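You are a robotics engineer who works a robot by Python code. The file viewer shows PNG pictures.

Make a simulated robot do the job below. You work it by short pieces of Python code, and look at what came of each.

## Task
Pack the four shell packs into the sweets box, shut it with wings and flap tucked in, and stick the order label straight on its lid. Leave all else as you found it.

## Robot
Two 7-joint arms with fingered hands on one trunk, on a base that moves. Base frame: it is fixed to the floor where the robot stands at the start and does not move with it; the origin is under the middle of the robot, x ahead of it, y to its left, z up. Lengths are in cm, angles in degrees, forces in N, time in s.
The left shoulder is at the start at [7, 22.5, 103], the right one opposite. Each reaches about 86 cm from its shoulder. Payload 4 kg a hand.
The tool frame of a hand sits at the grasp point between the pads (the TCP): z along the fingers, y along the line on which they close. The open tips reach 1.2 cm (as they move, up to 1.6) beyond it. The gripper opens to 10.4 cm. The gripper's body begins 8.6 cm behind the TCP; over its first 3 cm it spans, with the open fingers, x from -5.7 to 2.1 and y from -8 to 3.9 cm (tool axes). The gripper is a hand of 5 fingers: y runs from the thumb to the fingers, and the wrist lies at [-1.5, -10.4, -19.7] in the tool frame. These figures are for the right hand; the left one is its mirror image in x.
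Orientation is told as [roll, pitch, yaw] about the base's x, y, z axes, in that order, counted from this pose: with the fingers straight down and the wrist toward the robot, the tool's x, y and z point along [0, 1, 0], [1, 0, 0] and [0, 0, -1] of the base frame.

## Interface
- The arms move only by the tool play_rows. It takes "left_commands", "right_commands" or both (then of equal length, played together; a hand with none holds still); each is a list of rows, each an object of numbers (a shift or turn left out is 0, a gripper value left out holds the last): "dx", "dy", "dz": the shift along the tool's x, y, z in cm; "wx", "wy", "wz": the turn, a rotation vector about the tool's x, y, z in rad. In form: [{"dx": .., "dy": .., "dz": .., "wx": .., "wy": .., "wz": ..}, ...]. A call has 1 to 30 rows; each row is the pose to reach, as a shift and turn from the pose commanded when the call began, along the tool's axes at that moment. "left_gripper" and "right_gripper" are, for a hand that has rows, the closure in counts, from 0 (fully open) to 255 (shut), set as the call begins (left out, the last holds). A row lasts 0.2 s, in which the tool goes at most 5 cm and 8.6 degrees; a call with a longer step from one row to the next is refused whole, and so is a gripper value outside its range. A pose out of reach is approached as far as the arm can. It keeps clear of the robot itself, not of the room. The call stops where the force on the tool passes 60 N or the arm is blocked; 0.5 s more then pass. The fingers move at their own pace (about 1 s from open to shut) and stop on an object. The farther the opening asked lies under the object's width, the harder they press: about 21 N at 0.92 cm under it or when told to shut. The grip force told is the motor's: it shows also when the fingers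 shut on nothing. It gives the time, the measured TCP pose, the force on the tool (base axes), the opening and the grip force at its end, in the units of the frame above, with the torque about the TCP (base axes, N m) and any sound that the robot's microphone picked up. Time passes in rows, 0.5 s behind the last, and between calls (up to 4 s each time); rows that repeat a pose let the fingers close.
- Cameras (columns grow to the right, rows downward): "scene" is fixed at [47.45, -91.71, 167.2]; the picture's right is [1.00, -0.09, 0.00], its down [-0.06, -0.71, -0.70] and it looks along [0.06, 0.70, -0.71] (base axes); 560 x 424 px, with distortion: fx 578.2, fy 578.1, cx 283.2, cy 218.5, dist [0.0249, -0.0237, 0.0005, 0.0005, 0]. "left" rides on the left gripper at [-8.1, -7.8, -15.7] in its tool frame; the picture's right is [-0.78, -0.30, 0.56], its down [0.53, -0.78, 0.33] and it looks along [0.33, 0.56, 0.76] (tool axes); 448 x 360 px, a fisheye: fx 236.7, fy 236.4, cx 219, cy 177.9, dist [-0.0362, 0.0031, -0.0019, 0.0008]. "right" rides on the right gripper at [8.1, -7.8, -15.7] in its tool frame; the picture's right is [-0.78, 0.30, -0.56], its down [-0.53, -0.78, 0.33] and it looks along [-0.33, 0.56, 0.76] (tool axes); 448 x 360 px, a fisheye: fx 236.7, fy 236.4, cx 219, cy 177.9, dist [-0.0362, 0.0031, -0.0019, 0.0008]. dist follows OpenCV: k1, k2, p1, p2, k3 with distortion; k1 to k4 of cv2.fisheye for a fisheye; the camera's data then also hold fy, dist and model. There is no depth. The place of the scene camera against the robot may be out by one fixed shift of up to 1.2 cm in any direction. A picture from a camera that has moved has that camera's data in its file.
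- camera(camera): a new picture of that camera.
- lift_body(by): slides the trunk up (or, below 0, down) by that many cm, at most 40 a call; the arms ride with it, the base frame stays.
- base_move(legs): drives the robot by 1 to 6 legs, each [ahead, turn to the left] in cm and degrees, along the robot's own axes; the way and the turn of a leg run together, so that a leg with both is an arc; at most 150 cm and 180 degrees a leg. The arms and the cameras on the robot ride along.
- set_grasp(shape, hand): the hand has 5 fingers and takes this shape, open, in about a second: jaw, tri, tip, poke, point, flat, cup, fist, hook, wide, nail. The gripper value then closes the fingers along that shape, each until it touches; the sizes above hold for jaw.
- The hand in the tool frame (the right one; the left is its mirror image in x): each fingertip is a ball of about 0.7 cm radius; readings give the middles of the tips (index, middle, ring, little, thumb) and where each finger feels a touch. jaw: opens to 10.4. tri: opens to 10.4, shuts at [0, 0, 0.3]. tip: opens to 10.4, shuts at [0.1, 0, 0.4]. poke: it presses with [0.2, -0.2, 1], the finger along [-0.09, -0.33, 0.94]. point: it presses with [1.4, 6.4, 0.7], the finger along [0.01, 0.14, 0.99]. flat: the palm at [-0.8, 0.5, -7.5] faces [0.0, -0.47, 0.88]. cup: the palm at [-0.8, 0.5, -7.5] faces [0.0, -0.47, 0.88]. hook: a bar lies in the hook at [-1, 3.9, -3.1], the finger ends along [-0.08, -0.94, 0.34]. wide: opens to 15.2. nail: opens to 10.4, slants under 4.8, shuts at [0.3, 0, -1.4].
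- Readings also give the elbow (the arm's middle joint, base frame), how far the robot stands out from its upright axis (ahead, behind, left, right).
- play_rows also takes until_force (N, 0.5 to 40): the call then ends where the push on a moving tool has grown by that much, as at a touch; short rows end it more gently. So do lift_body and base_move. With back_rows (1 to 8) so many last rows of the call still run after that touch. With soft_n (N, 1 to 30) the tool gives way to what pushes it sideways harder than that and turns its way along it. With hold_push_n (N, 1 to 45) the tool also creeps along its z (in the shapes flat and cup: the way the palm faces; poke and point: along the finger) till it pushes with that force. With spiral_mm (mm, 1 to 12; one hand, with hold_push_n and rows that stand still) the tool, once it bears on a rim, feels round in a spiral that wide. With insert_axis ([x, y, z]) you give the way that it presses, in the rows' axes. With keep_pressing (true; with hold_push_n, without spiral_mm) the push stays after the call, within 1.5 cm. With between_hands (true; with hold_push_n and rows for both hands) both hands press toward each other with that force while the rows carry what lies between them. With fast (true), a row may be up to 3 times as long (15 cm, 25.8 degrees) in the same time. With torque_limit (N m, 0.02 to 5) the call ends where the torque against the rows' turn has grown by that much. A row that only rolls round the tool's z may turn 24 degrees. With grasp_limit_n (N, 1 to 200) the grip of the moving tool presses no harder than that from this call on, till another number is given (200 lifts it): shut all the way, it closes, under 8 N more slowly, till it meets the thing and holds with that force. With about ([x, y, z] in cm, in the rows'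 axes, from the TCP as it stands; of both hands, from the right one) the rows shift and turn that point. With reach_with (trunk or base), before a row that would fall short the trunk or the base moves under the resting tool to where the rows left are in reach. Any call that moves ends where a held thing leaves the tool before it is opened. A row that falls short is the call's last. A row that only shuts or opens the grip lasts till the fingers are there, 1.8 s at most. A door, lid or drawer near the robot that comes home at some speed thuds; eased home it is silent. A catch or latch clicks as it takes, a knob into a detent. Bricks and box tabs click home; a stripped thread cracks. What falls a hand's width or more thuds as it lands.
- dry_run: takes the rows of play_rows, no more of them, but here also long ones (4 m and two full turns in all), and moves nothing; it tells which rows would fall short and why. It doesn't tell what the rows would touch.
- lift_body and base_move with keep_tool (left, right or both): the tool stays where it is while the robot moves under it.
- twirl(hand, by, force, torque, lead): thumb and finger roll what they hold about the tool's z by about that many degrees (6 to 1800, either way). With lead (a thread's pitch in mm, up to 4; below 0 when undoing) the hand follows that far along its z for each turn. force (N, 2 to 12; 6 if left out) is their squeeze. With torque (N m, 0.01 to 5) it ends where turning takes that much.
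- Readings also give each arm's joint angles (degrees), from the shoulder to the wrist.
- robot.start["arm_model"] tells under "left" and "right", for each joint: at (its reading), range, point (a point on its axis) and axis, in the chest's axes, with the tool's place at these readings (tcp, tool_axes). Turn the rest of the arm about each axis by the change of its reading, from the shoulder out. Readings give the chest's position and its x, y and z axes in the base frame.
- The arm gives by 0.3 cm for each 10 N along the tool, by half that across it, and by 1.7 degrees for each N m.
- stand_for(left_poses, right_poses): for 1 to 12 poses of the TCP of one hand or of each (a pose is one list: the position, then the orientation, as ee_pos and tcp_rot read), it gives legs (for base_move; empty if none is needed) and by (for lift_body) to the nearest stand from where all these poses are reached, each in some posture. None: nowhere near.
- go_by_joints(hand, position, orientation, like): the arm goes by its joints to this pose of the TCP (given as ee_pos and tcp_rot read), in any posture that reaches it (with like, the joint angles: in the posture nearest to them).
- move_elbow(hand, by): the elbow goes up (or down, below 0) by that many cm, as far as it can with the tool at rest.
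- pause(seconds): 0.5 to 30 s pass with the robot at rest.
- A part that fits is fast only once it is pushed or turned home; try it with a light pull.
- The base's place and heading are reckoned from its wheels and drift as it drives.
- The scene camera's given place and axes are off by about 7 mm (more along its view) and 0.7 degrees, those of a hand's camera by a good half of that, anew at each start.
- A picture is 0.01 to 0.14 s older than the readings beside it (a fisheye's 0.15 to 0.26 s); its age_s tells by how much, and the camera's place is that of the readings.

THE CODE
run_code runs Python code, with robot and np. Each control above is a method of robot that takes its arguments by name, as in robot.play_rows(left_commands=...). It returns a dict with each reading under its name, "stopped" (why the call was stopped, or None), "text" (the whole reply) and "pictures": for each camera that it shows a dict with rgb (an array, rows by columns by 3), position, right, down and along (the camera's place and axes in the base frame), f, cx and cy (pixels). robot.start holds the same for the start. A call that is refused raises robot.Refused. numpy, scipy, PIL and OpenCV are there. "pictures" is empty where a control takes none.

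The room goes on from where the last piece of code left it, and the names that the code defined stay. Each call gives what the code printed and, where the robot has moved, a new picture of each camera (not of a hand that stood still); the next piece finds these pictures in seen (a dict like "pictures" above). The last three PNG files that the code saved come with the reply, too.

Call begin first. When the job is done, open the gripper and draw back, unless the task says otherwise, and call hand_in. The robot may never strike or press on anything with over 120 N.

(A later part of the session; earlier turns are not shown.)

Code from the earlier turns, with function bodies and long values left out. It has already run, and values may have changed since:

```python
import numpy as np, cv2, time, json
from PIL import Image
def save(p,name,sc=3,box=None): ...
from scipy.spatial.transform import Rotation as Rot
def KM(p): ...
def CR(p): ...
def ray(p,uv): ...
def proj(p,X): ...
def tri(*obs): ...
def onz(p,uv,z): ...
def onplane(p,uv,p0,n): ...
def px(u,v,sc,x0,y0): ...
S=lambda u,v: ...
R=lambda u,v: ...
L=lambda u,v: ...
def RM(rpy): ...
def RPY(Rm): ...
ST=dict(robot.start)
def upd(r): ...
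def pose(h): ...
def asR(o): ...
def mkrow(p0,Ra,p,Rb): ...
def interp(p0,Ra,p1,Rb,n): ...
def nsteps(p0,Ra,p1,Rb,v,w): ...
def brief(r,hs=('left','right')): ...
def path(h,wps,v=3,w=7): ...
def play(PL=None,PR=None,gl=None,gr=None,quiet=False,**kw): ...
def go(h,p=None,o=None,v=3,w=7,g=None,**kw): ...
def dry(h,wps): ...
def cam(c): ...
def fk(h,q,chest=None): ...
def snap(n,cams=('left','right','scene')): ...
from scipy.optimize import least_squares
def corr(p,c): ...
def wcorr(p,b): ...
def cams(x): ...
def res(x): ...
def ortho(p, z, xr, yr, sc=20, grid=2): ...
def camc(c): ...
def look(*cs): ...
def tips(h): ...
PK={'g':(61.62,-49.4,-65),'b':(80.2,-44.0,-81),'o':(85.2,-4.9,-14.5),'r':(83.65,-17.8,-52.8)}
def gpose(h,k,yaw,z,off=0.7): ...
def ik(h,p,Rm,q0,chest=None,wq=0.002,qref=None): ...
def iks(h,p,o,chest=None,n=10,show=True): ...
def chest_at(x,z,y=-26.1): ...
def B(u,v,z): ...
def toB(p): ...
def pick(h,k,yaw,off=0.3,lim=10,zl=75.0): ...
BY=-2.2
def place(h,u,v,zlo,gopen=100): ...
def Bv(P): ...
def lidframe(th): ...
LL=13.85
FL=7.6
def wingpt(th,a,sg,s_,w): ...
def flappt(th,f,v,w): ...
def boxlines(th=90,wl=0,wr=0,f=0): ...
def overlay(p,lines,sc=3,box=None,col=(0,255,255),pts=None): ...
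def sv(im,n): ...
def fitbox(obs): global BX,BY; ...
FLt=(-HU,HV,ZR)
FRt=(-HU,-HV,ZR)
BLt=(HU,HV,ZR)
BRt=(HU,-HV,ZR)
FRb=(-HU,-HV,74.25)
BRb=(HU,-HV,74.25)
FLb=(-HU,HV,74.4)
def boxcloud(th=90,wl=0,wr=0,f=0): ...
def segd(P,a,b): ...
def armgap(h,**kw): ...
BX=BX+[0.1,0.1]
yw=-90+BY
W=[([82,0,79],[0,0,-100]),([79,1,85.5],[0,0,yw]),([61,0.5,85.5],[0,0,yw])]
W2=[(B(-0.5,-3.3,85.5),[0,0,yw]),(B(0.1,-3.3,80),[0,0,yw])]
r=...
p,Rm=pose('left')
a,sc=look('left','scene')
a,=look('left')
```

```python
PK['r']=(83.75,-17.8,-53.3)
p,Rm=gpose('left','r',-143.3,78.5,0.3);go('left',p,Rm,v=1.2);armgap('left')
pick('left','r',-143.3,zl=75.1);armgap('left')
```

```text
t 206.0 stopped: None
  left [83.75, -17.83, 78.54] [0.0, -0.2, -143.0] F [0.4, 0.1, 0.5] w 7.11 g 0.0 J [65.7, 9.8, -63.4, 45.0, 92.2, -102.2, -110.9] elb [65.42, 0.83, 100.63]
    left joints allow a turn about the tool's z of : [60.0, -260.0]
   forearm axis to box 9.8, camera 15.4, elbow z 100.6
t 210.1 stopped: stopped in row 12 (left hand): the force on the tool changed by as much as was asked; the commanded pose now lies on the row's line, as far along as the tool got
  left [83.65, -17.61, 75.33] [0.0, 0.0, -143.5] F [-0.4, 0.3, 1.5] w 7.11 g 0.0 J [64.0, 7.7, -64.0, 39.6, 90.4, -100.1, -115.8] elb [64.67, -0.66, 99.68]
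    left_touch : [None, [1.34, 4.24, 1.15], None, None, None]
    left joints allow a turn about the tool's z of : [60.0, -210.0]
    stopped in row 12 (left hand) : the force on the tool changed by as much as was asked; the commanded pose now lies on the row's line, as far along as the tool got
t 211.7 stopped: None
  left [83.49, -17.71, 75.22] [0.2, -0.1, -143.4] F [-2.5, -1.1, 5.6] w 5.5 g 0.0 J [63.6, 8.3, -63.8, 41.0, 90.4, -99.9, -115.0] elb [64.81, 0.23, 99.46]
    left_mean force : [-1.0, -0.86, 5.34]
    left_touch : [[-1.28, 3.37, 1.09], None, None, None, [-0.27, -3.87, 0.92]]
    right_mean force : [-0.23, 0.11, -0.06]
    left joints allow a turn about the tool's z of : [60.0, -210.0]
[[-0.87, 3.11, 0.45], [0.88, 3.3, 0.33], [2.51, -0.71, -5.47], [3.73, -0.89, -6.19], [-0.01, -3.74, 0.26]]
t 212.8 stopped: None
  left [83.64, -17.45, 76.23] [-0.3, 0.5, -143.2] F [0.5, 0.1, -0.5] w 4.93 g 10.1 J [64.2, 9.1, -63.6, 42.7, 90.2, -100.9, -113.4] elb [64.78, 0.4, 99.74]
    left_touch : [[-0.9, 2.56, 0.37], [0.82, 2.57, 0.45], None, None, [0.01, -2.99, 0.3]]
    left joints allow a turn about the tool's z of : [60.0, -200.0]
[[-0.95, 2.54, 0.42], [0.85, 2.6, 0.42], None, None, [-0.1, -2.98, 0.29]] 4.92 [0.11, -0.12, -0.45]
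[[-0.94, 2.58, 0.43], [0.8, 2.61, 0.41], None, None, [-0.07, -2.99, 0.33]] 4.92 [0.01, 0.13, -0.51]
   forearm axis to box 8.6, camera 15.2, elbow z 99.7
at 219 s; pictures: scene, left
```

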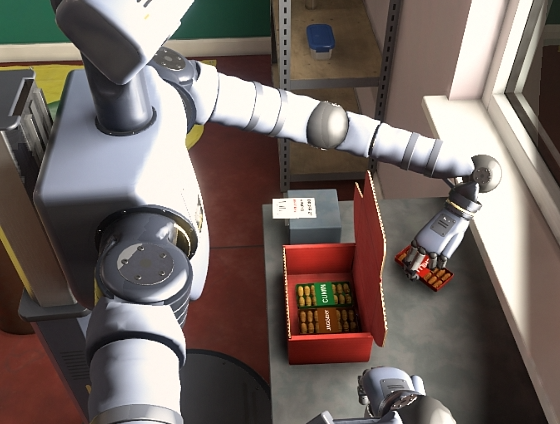

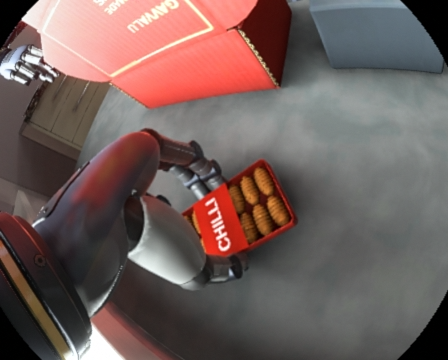

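```python
W=[([84,-9,79],[0,0,-140]),([82,0,80],[0,0,-100]),([79,1,85.5],[0,0,yw]),([61,0.5,85.5],[0,0,yw])]
W2=[(B(-0.5,4.0,85.5),[0,0,yw]),(B(0.1,4.0,80),[0,0,yw])]
r=play(path('left',W,v=1.5,w=5));armgap('left')
if not r['stopped']:
    r=play(path('left',W2,v=1.5,w=5));armgap('left')
a,sc=look('left','scene');sv(overlay(a,boxlines(),3),'a.png')
```

```text
t 226.1 stopped: None
  left [61.0, 0.52, 85.41] [0.0, -0.1, -92.2] F [0.8, 0.0, -0.1] w 4.97 g 10.0 J [27.7, 82.9, -40.9, 126.2, 109.8, -62.7, -62.3] elb [38.18, 29.12, 109.21]
    left_touch : [[-0.91, 2.62, 0.35], [0.88, 2.61, 0.32], None, None, [-0.03, -3.04, 0.29]]
    left joints allow a turn about the tool's z of : [170.0, -50.0]
   forearm axis to box 24.5, camera 25.8, elbow z 109.2
t 230.5 stopped: None
  left [62.19, -21.76, 79.89] [-0.2, 0.0, -93.0] F [-0.6, 0.1, -0.8] w 4.97 g 9.8 J [39.2, 39.3, -60.4, 124.5, 69.9, -70.3, -24.4] elb [52.13, 16.22, 93.18]
    left_touch : [[-0.91, 2.63, 0.44], [0.89, 2.56, 0.33], None, None, [-0.02, -3.08, 0.26]]
    left joints allow a turn about the tool's z of : [190.0, -120.0]
   forearm axis to box 7.4, camera 13.4, elbow z 93.2
at 231 s; pictures: scene, left, a.png
```

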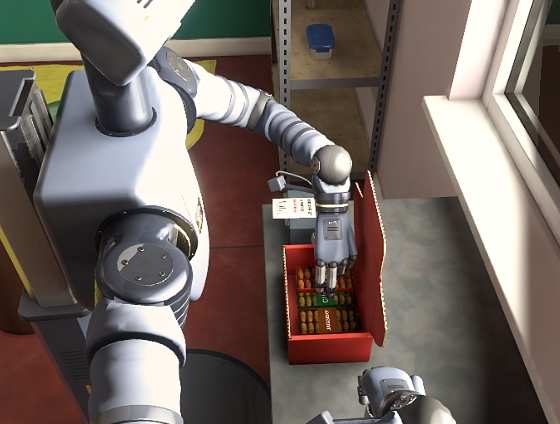

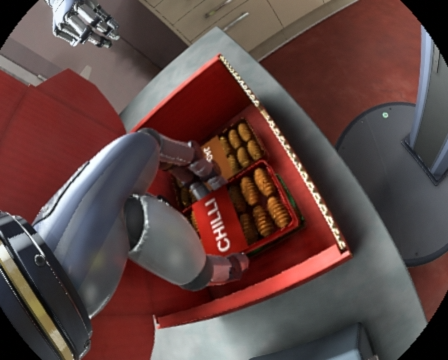

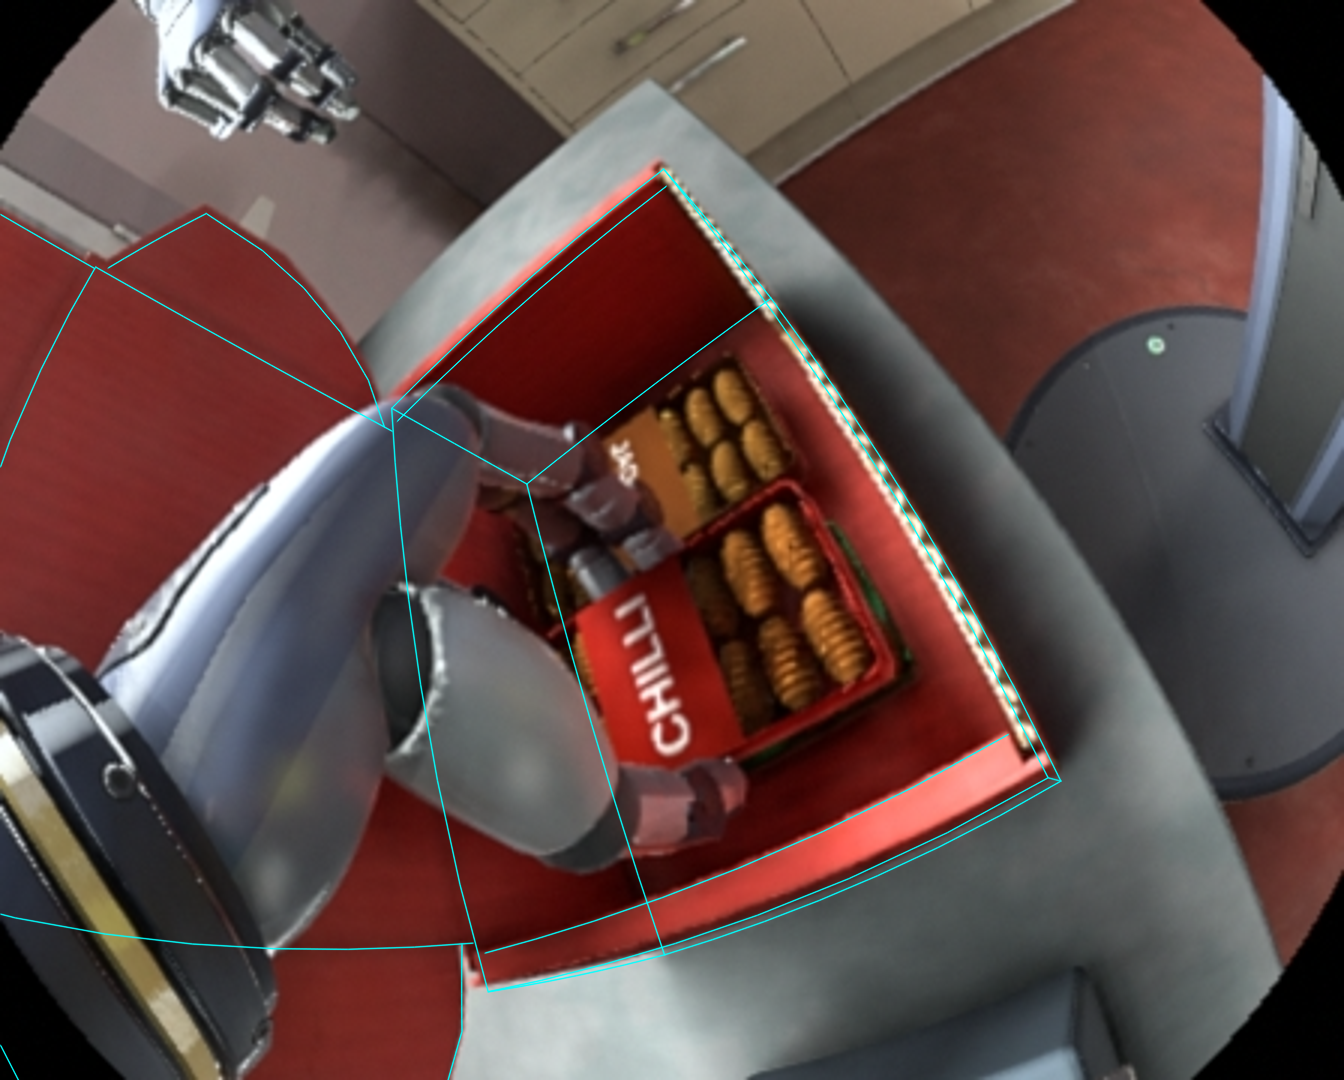

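```python
place('left',0.35,3.75,76.85,gopen=108)
p,Rm=pose('left')
play(path('left',[(p+[-0.7,-0.3,3],None),(p+[-1.5,-0.3,10],None),([60,-14,94],[0,0,-70])],v=2));armgap('left')
a,sc=look('left','scene');sv(overlay(a,boxlines(),3),'a.png');sv(overlay(sc,boxlines(),4,(240,150,480,424)),'b.png')
```

```text
t 234.7 stopped: stopped in row 12 (left hand): the force on the tool changed by as much as was asked; the commanded pose now lies on the row's line, as far along as the tool got
  left [62.54, -21.94, 77.07] [-0.1, -0.1, -92.6] F [0.1, 0.0, 0.0] w 4.98 g 9.3 J [36.7, 39.0, -61.9, 121.5, 67.3, -67.2, -27.0] elb [51.05, 16.19, 92.09]
    left_touch : [[-0.83, 2.53, 0.36], [0.79, 2.59, 0.32], None, None, [-0.07, -2.97, 0.32]]
    left joints allow a turn about the tool's z of : [190.0, -130.0]
    stopped in row 12 (left hand) : the force on the tool changed by as much as was asked; the commanded pose now lies on the row's line, as far along as the tool got
t 236.3 stopped: None
  left [62.54, -21.93, 77.06] [-0.1, 0.0, -92.6] F [-0.4, 0.2, -0.1] w 6.1 g 0.0 J [36.7, 39.0, -62.0, 121.5, 67.3, -67.2, -27.0] elb [51.05, 16.19, 92.09]
    left_mean force : [-0.09, 0.33, 0.29]
    right_mean force : [0.12, 0.3, -0.05]
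    left joints allow a turn about the tool's z of : [190.0, -130.0]
t 237.8 stopped: None
  left [62.35, -22.08, 80.06] [-0.1, 0.0, -92.6] F [-0.3, 0.7, 0.6] w 6.11 g 0.1 J [39.5, 38.9, -60.2, 124.5, 69.6, -70.5, -23.7] elb [52.11, 16.22, 93.0]
    left joints allow a turn about the tool's z of : [190.0, -120.0]
t 240.5 stopped: None
  left [60.36, -14.78, 93.68] [0.2, -0.2, -72.4] F [0.2, 0.3, 0.7] w 6.11 g 0.1 J [47.7, 54.2, -42.4, 143.8, 81.4, -78.1, 4.4] elb [50.32, 22.81, 100.43]
    left hand out of reach, approached as far as the arm can : row 11 (row 11: joint 4 at its end (1 is at the shoulder); short by 1.0 cm and 2.0 degrees)
    left joints allow a turn about the tool's z of : [210.0, 0.0]
   forearm axis to box 19.7, camera 21.7, elbow z 100.4
at 241 s; pictures: scene, left, a.png, b.png
```

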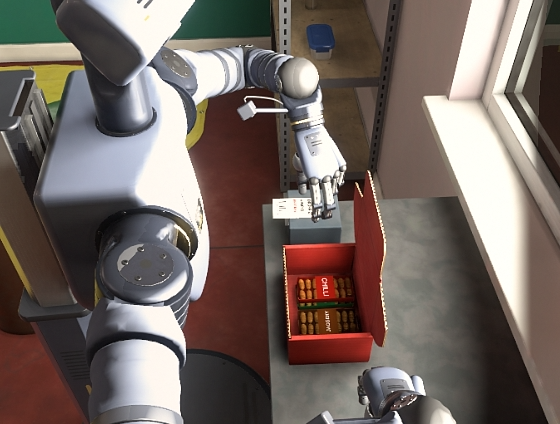

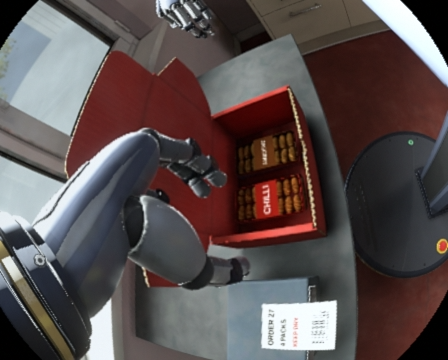

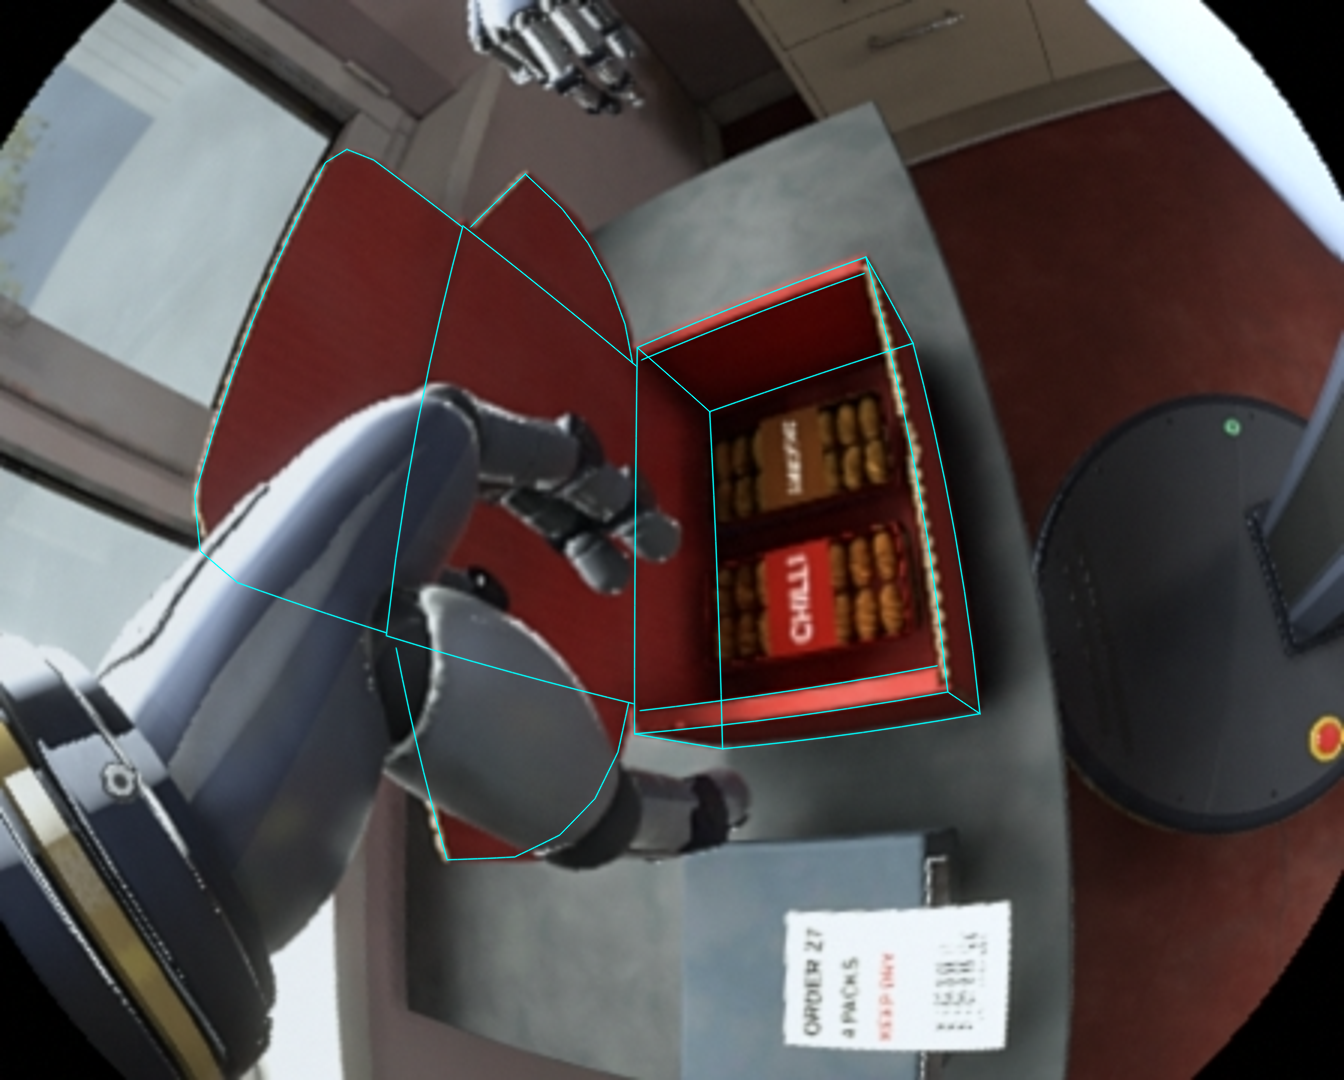

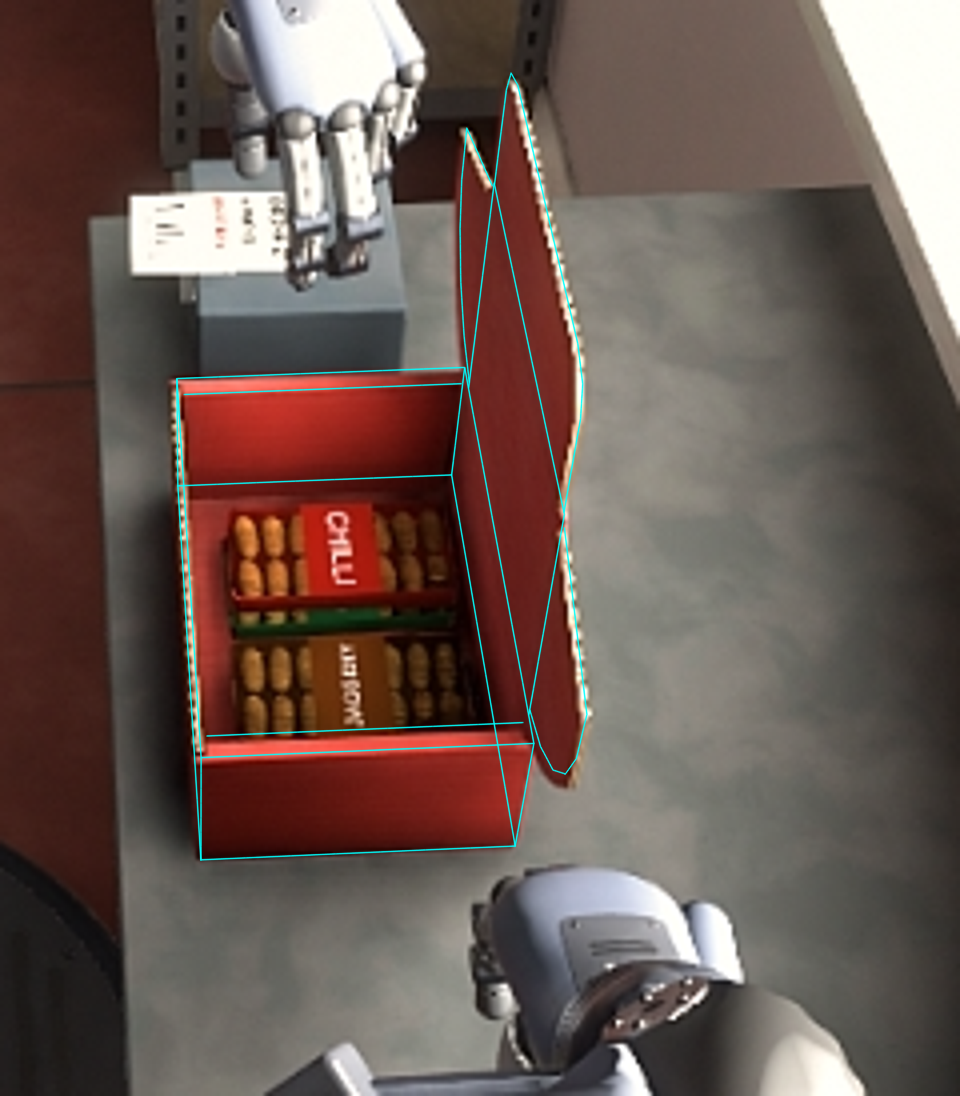

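```python
r=upd(robot.base_move(legs=[[-11,0]]));brief(r);print(ST['robot x, y, heading'])
go('left',[60,-4,97],[0,0,-20])
ims=[]
for sh in('point','poke','flat','hook'):
    upd(robot.set_grasp(shape=sh,hand='left'));print(sh,ST['left_fingertips'])
    sc,=look('scene');u,v=proj(sc,pose('left')[0])[0];u=int(u);v=int(v)
    ims.append(np.array(Image.fromarray(sc['rgb']).crop((u-70,v-100,u+70,v+30)).resize((630,585),Image.BICUBIC)))
sv(np.vstack([np.hstack(ims[:2]),np.hstack(ims[2:])]),'a.png')
```

```text
t 242.5 stopped: None
  left [49.25, -15.04, 93.71] [0.3, -0.2, -72.5] F [-0.5, 0.0, 0.2] w 6.11 g 0.2 J [47.6, 54.3, -42.3, 143.8, 81.4, -78.0, 4.3] elb [39.29, 22.24, 100.58]
  right [52.76, -56.34, 89.92] [0.2, 0.4, 85.2] F [-0.7, -0.1, 0.5] w 6.08 g 0.1 J [77.5, 91.2, -84.4, 122.9, 118.4, -63.6, -61.2] elb [26.78, -81.91, 113.06]
[17.24, -26.09, 1.3]
t 244.5 stopped: None
  left [60.22, -3.84, 96.97] [-0.1, 0.4, -19.9] F [0.4, 0.0, 0.5] w 6.11 g 0.0 J [50.0, 63.7, -35.8, 135.8, 66.2, -85.6, 39.0] elb [36.51, 25.53, 104.45]
    left joints allow a turn about the tool's z of : [220.0, -120.0]
point [[-1.42, 6.13, 0.19], [0.96, -0.79, -5.22], [2.4, -1.03, -5.61], [3.76, -1.01, -5.93], [-1.92, 3.47, -2.63]]
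poke [[-0.23, 0.7, 0.52], [0.88, -0.36, -4.13], [2.47, -0.68, -5.18], [3.9, -0.9, -5.48], [-1.05, 0.19, -3.77]]
flat [[-1.0, 9.16, -1.78], [1.17, 9.87, -1.2], [3.24, 8.73, -1.5], [5.59, 6.68, -2.84], [-4.52, 5.37, -4.62]]
hook [[-0.81, 3.35, -1.61], [1.01, 4.12, -0.97], [2.87, 3.35, -1.45], [4.85, 2.66, -2.82], [-4.87, 4.93, -4.29]]
at 252 s; pictures: scene, right, left, a.png
```

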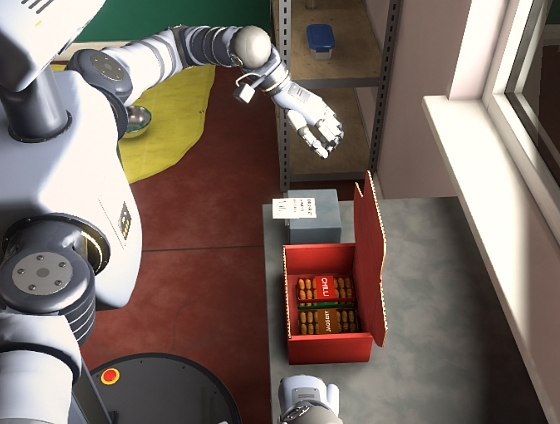

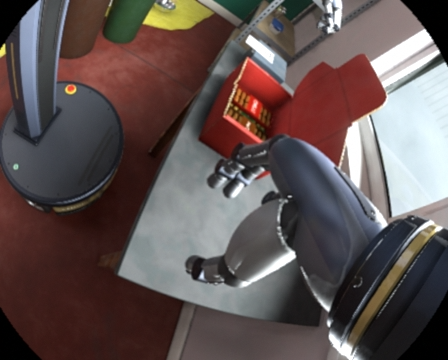

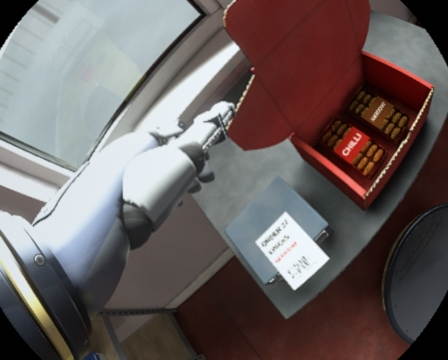

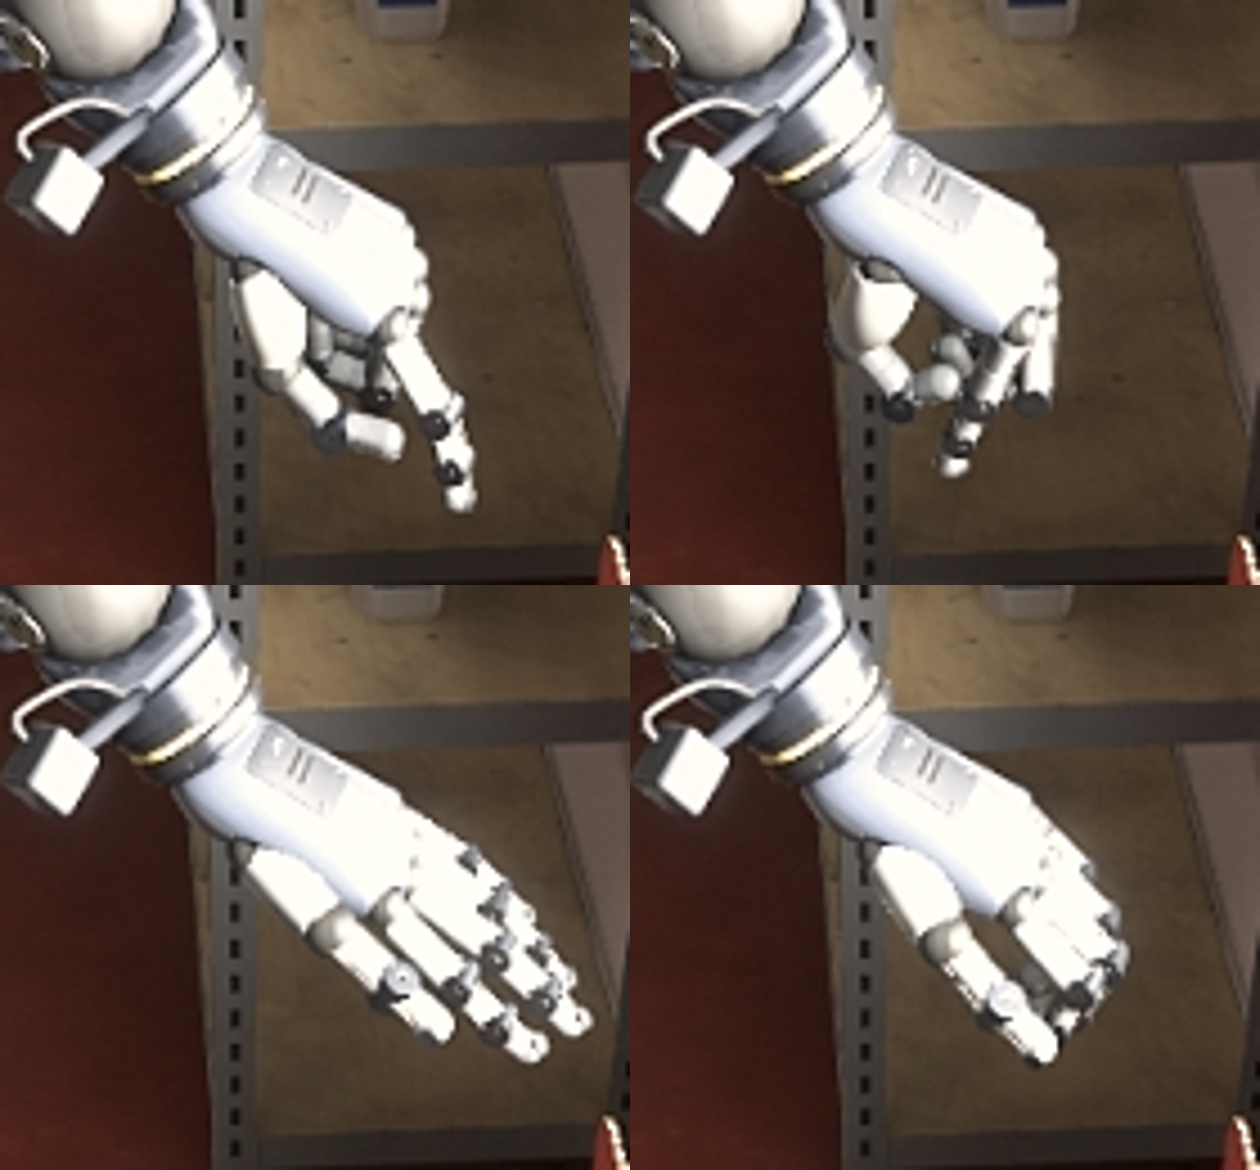

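```python
go('left',[58,4,97],[0,0,-60])
upd(robot.set_grasp(shape='point',hand='left'));upd(robot.set_grasp(shape='point',hand='right'))
play([pose('left')]*3,[pose('right')]*3,gl=0,gr=0,quiet=True);print(ST['left_fingertips'],ST['right_fingertips'])
TIP={'left':np.array(ST['left_fingertips'][0]),'right':np.array(ST['right_fingertips'][0])}
def ori(yaw,tilt=0,side=0):
    # yaw in the box frame; tilt: finger swings toward tool +y; side: about tool y
    return RM([0,0,yaw+BY])@Rot.from_euler('x',-tilt,degrees=True).as_matrix()@Rot.from_euler('y',side,degrees=True).as_matrix()
def tp_(h,Pb,Rm): return (B(*Pb)-Rm@TIP[h],Rm)
def tipB(h): return toB(tips(h)[0])
def wingpush(h,a,th=90,s_=4.6,w=5.0,off=0.9):
    sg=1 if h=='left' else -1
    o,es,en=lidframe(th);ar=np.radians(a);nout=np.array([0,sg*np.sin(ar),0])-en*np.cos(ar)
    P=wingpt(th,a,sg,s_,w)+nout*off
    yaw=-sg*np.interp(a,[0,60,160],[100,92,55])
    return tp_(h,P,ori(yaw,28))
print(ori(-90,28))
W=[tp_('left',(2,24,92),ori(-95,28)),tp_('left',(10.5,22,88),ori(-100,28)),wingpush('left',-15)]
dry('left',W)
play(path('left',W,v=2.5,w=6));print(tipB('left'));armgap('left')
a,sc=look('left','scene');sv(overlay(a,boxlines(),3),'a.png');sv(overlay(sc,boxlines(),4,(240,100,480,400)),'b.png')
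```

```text
t 253.2 stopped: None
  left [57.93, 4.09, 97.07] [0.0, -0.4, -60.3] F [0.4, 0.1, 0.0] w 4.0 g 0.1 J [36.9, 83.3, -26.6, 120.7, 108.0, -68.4, -28.6] elb [27.38, 28.71, 110.51]
    left joints allow a turn about the tool's z of : [170.0, -100.0]
[[-1.37, 6.29, 0.03], [0.92, -0.66, -5.72], [2.47, -0.89, -6.27], [3.73, -1.03, -6.71], [-1.8, 3.02, -2.67]] [[1.43, 6.21, -0.03], [-0.86, -0.61, -5.79], [-2.48, -0.98, -6.16], [-3.73, -1.09, -6.7], [1.78, 3.1, -2.7]]
[[ 1.   -0.04 -0.02]
 [-0.05 -0.88 -0.47]
 [ 0.    0.47 -0.88]]
every row is in reach
left fingertips at the last pose, as now bent (base frame): [[72.0, -11.8, 86.9], [76.1, -3.7, 88.7], [77.8, -3.6, 89.1], [79.0, -3.6, 89.4], [72.5, -7.8, 87.8]]
t 261.0 stopped: None
  left [74.5, -6.81, 84.03] [-0.3, -27.8, -102.6] F [-0.7, -0.5, 0.7] w 0.01 g 0.2 J [56.0, 28.1, -39.2, 45.8, 111.1, -98.8, -94.0] elb [49.17, 11.39, 98.18]
    left joints allow a turn about the tool's z of : [30.0, -270.0]
[ 9.24 14.21 86.94]
   forearm axis to box 20.6, camera 18.1, elbow z 98.2
at 261 s; pictures: scene, right, left, a.png, b.png
```

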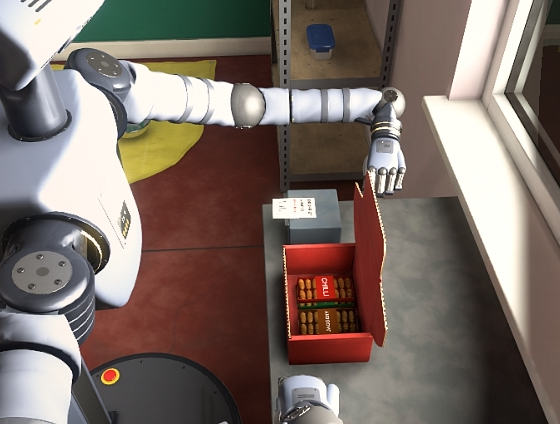

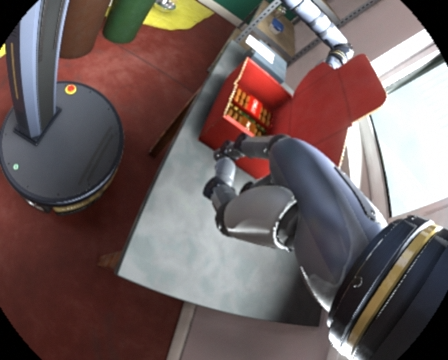

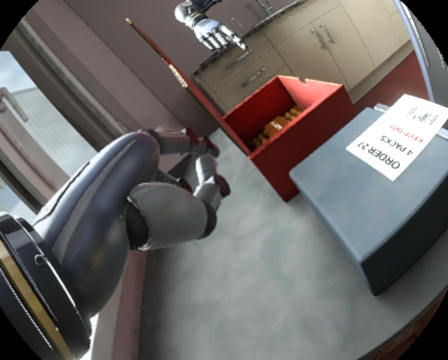

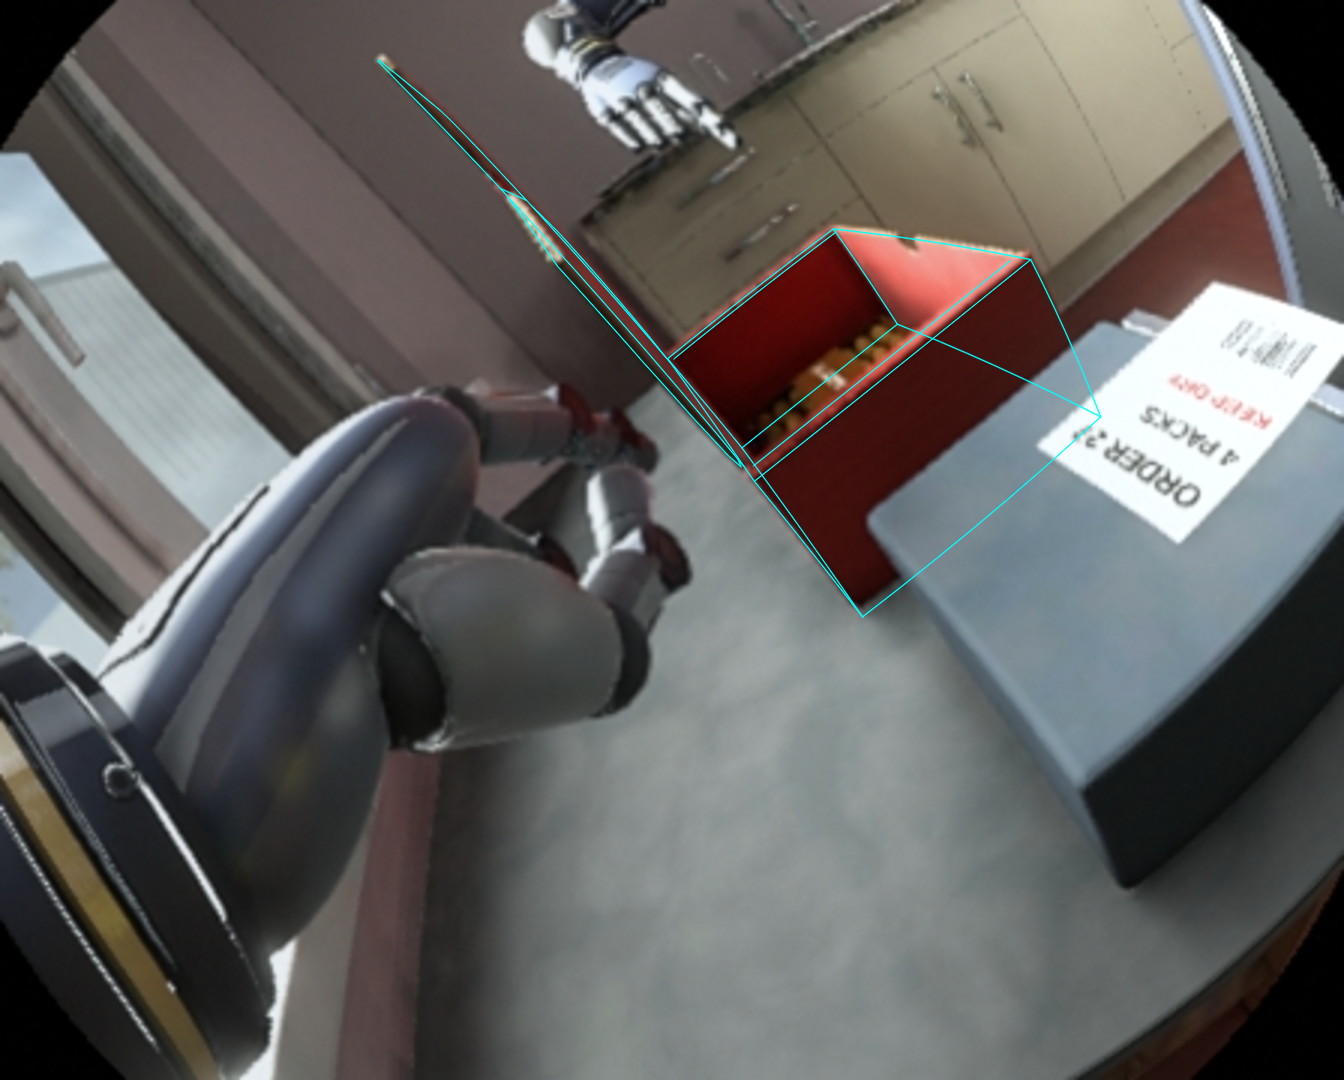

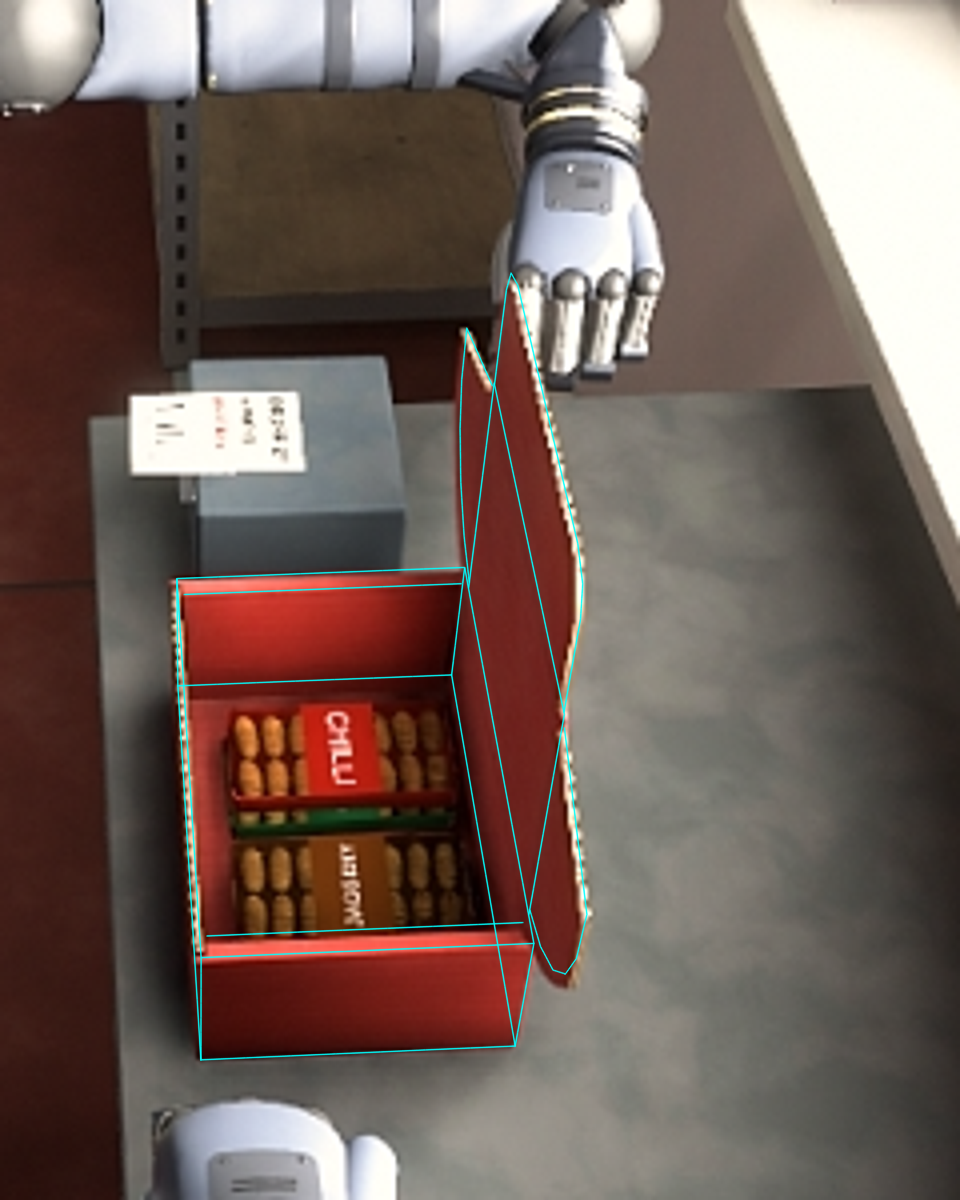

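```python
def show(th=90,wl=0,wr=0,f=0,cs=('left','scene'),lines=True):
    global PIC
    ps=look(*cs);PIC=dict(zip(cs,ps));Ls=boxlines(th,wl,wr,f) if lines else []
    for c,p,n in zip(cs,ps,'abc'):
        sv(overlay(p,Ls,4,(220,130,460,400)) if c=='scene' else overlay(p,Ls,2.5),n+'.png')
def mf(t=2):
    r=upd(robot.pause(seconds=t));print('meanF L',r['left_mean force'],'R',r['right_mean force'],'touch',r.get('left_touch'),r.get('right_touch'))
mf()
play([wingpush('left',a) for a in np.arange(-12,45.1,3)],until_force=3);mf();print(tipB('left'))
show(90,45)
```

```text
meanF L [0.16, -0.12, -0.15] R [-0.26, -0.09, -0.08] touch None None
t 268.0 stopped: None
  left [69.21, -6.74, 84.04] [0.0, -27.8, -96.3] F [0.5, 0.3, 0.7] w 0.01 g 0.1 J [41.7, 39.7, -34.9, 73.2, 115.2, -86.7, -82.4] elb [42.09, 16.76, 94.5]
    left_touch : [[-1.81, 6.5, 0.44], None, None, None, None]
    left joints allow a turn about the tool's z of : [100.0, -230.0]
meanF L [0.56, -0.05, -0.05] R [0.15, 0.07, -0.24] touch None None
[ 4.46 13.96 86.97]
at 270 s; pictures: scene, left, a.png, b.png
```

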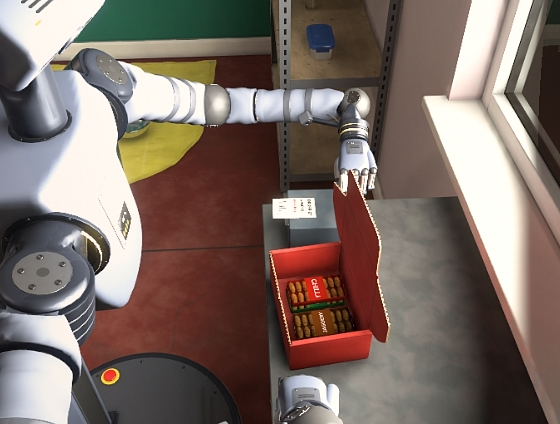

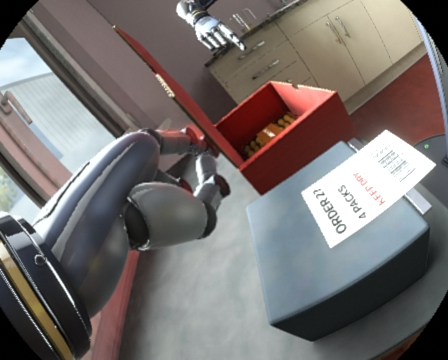

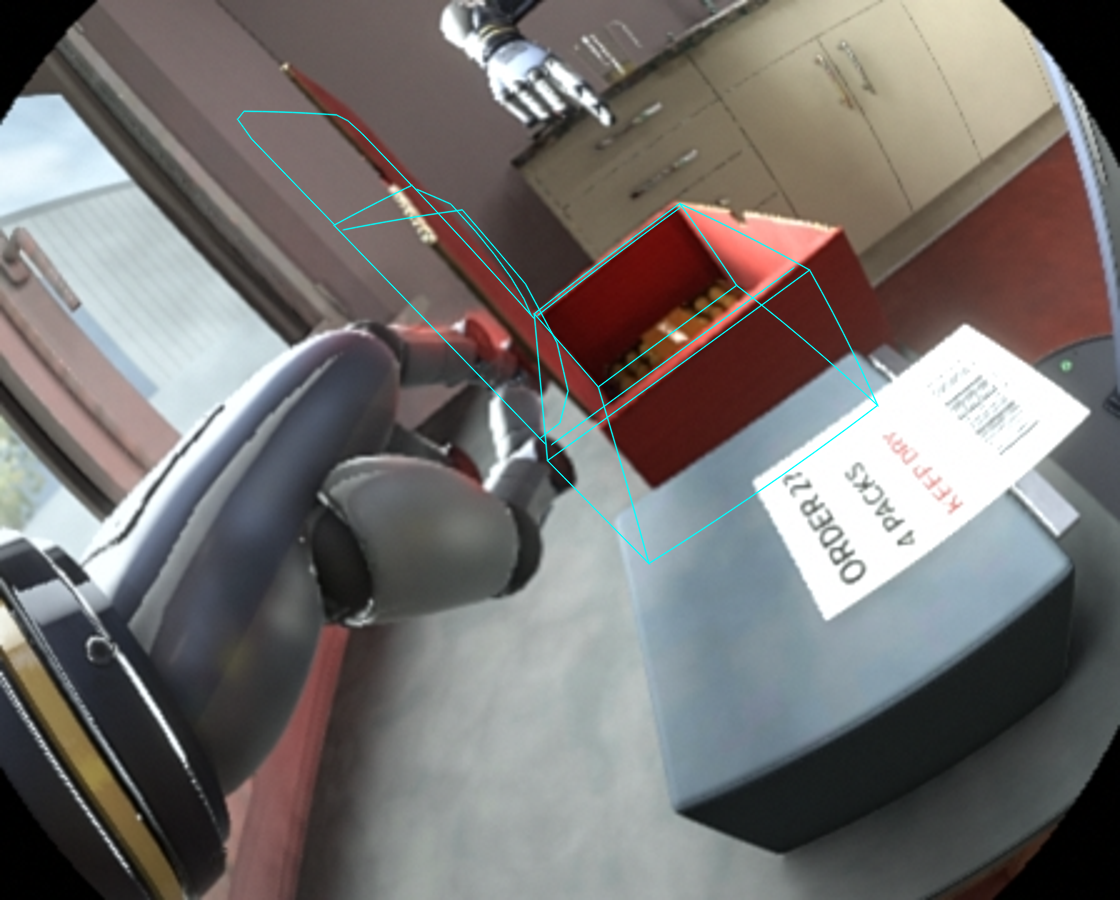

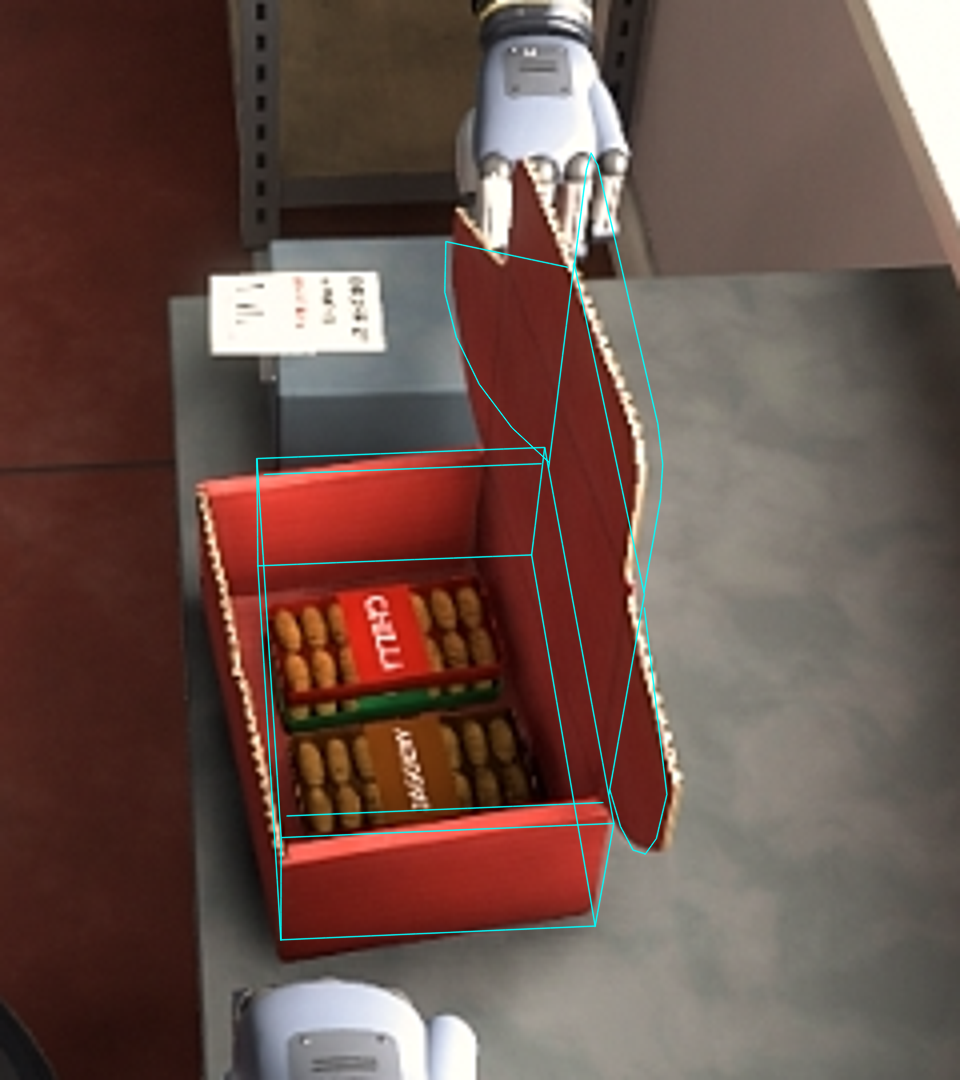

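```python
SC2=(4,220,130);HC=(2.5,0,0)
ANG=dict(th=90.,wl=0.,wr=0.,f=0.)
def mp(n,A):
    d=dict(FLt=FLt,FRt=FRt,BLt=BLt,BRt=BRt,FRb=FRb,BRb=BRb,FLb=FLb)
    if n in d:return np.array(d[n])
    if n=='wL':return wingpt(A['th'],A['wl'],1,10.75,7.25)
    if n=='wR':return wingpt(A['th'],A['wr'],-1,10.75,7.25)
    if n=='lL':return wingpt(A['th'],0,1,LL,0)
    if n=='lR':return wingpt(A['th'],0,-1,LL,0)
    if n[0]=='f':return flappt(A['th'],A['f'],float(n[1:]),FL)
def fitall(obs,free=('box','th','wl','wr','f')):
    global BX,BY
    keys=list(ANG);x0=np.r_[BX,BY,[ANG[k] for k in keys]];wt=np.array([0.02 if 'box' in free else 100]*3+[0.005 if k in free else 100 for k in keys])
    def f(x):
        global BX,BY
        BX=x[:2].copy();BY=x[2];A=dict(zip(keys,x[3:]));r=[]
        for c,d in obs.items():
            for n,uv in d.items(): r.append(proj(PIC[c],B(*mp(n,A)))[0]-px(*uv,*(SC2 if c=='scene' else HC)))
        return np.r_[np.concatenate(r),(x-x0)*wt]
    s=least_squares(f,x0);r=f(s.x);ANG.update(zip(keys,s.x[3:]));print('box',s.x[:3],{k:round(v,1) for k,v in ANG.items()},'res',r[:-7].round(1))
fitall({'scene':dict(FLt=(197,484),FRt=(281,866),BRt=(608,822),FRb=(279,960),BRb=(592,912),wL=(458,210),lL=(503,262),wR=(678,775),lR=(630,575)),'left':dict(FLt=(841,228),FRt=(676,204),wL=(431,240),lL=(392,186))})
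p,Rm=pose('left');go('left',p+[3,3,0],Rm,v=1)
show(**ANG)
```

```text
box [ 60.47 -26.14   4.91] {'th': np.float64(89.4), 'wl': np.float64(2.4), 'wr': np.float64(-0.7), 'f': np.float64(0.0)} res [ 0.3 -0.1  0.1 -0.4 -0.1 -2.4  0.6  0.6 -0.5 -0.1  0.1 -0.6  0.8 -0.6  0.2  1.3 -0.2  2.3 -0.  -0.4 -0.3 -1.3  0.  -0.  -3.7 -4.3]
t 271.8 stopped: None
  left [72.01, -3.69, 83.91] [0.0, -27.9, -96.4] F [1.0, 0.0, 0.3] w 0.01 g 0.1 J [47.5, 37.1, -35.2, 60.7, 114.4, -92.7, -87.8] elb [44.42, 15.76, 95.94]
    left joints allow a turn about the tool's z of : [80.0, -250.0]
at 272 s; pictures: scene, left, a.png, b.png
```

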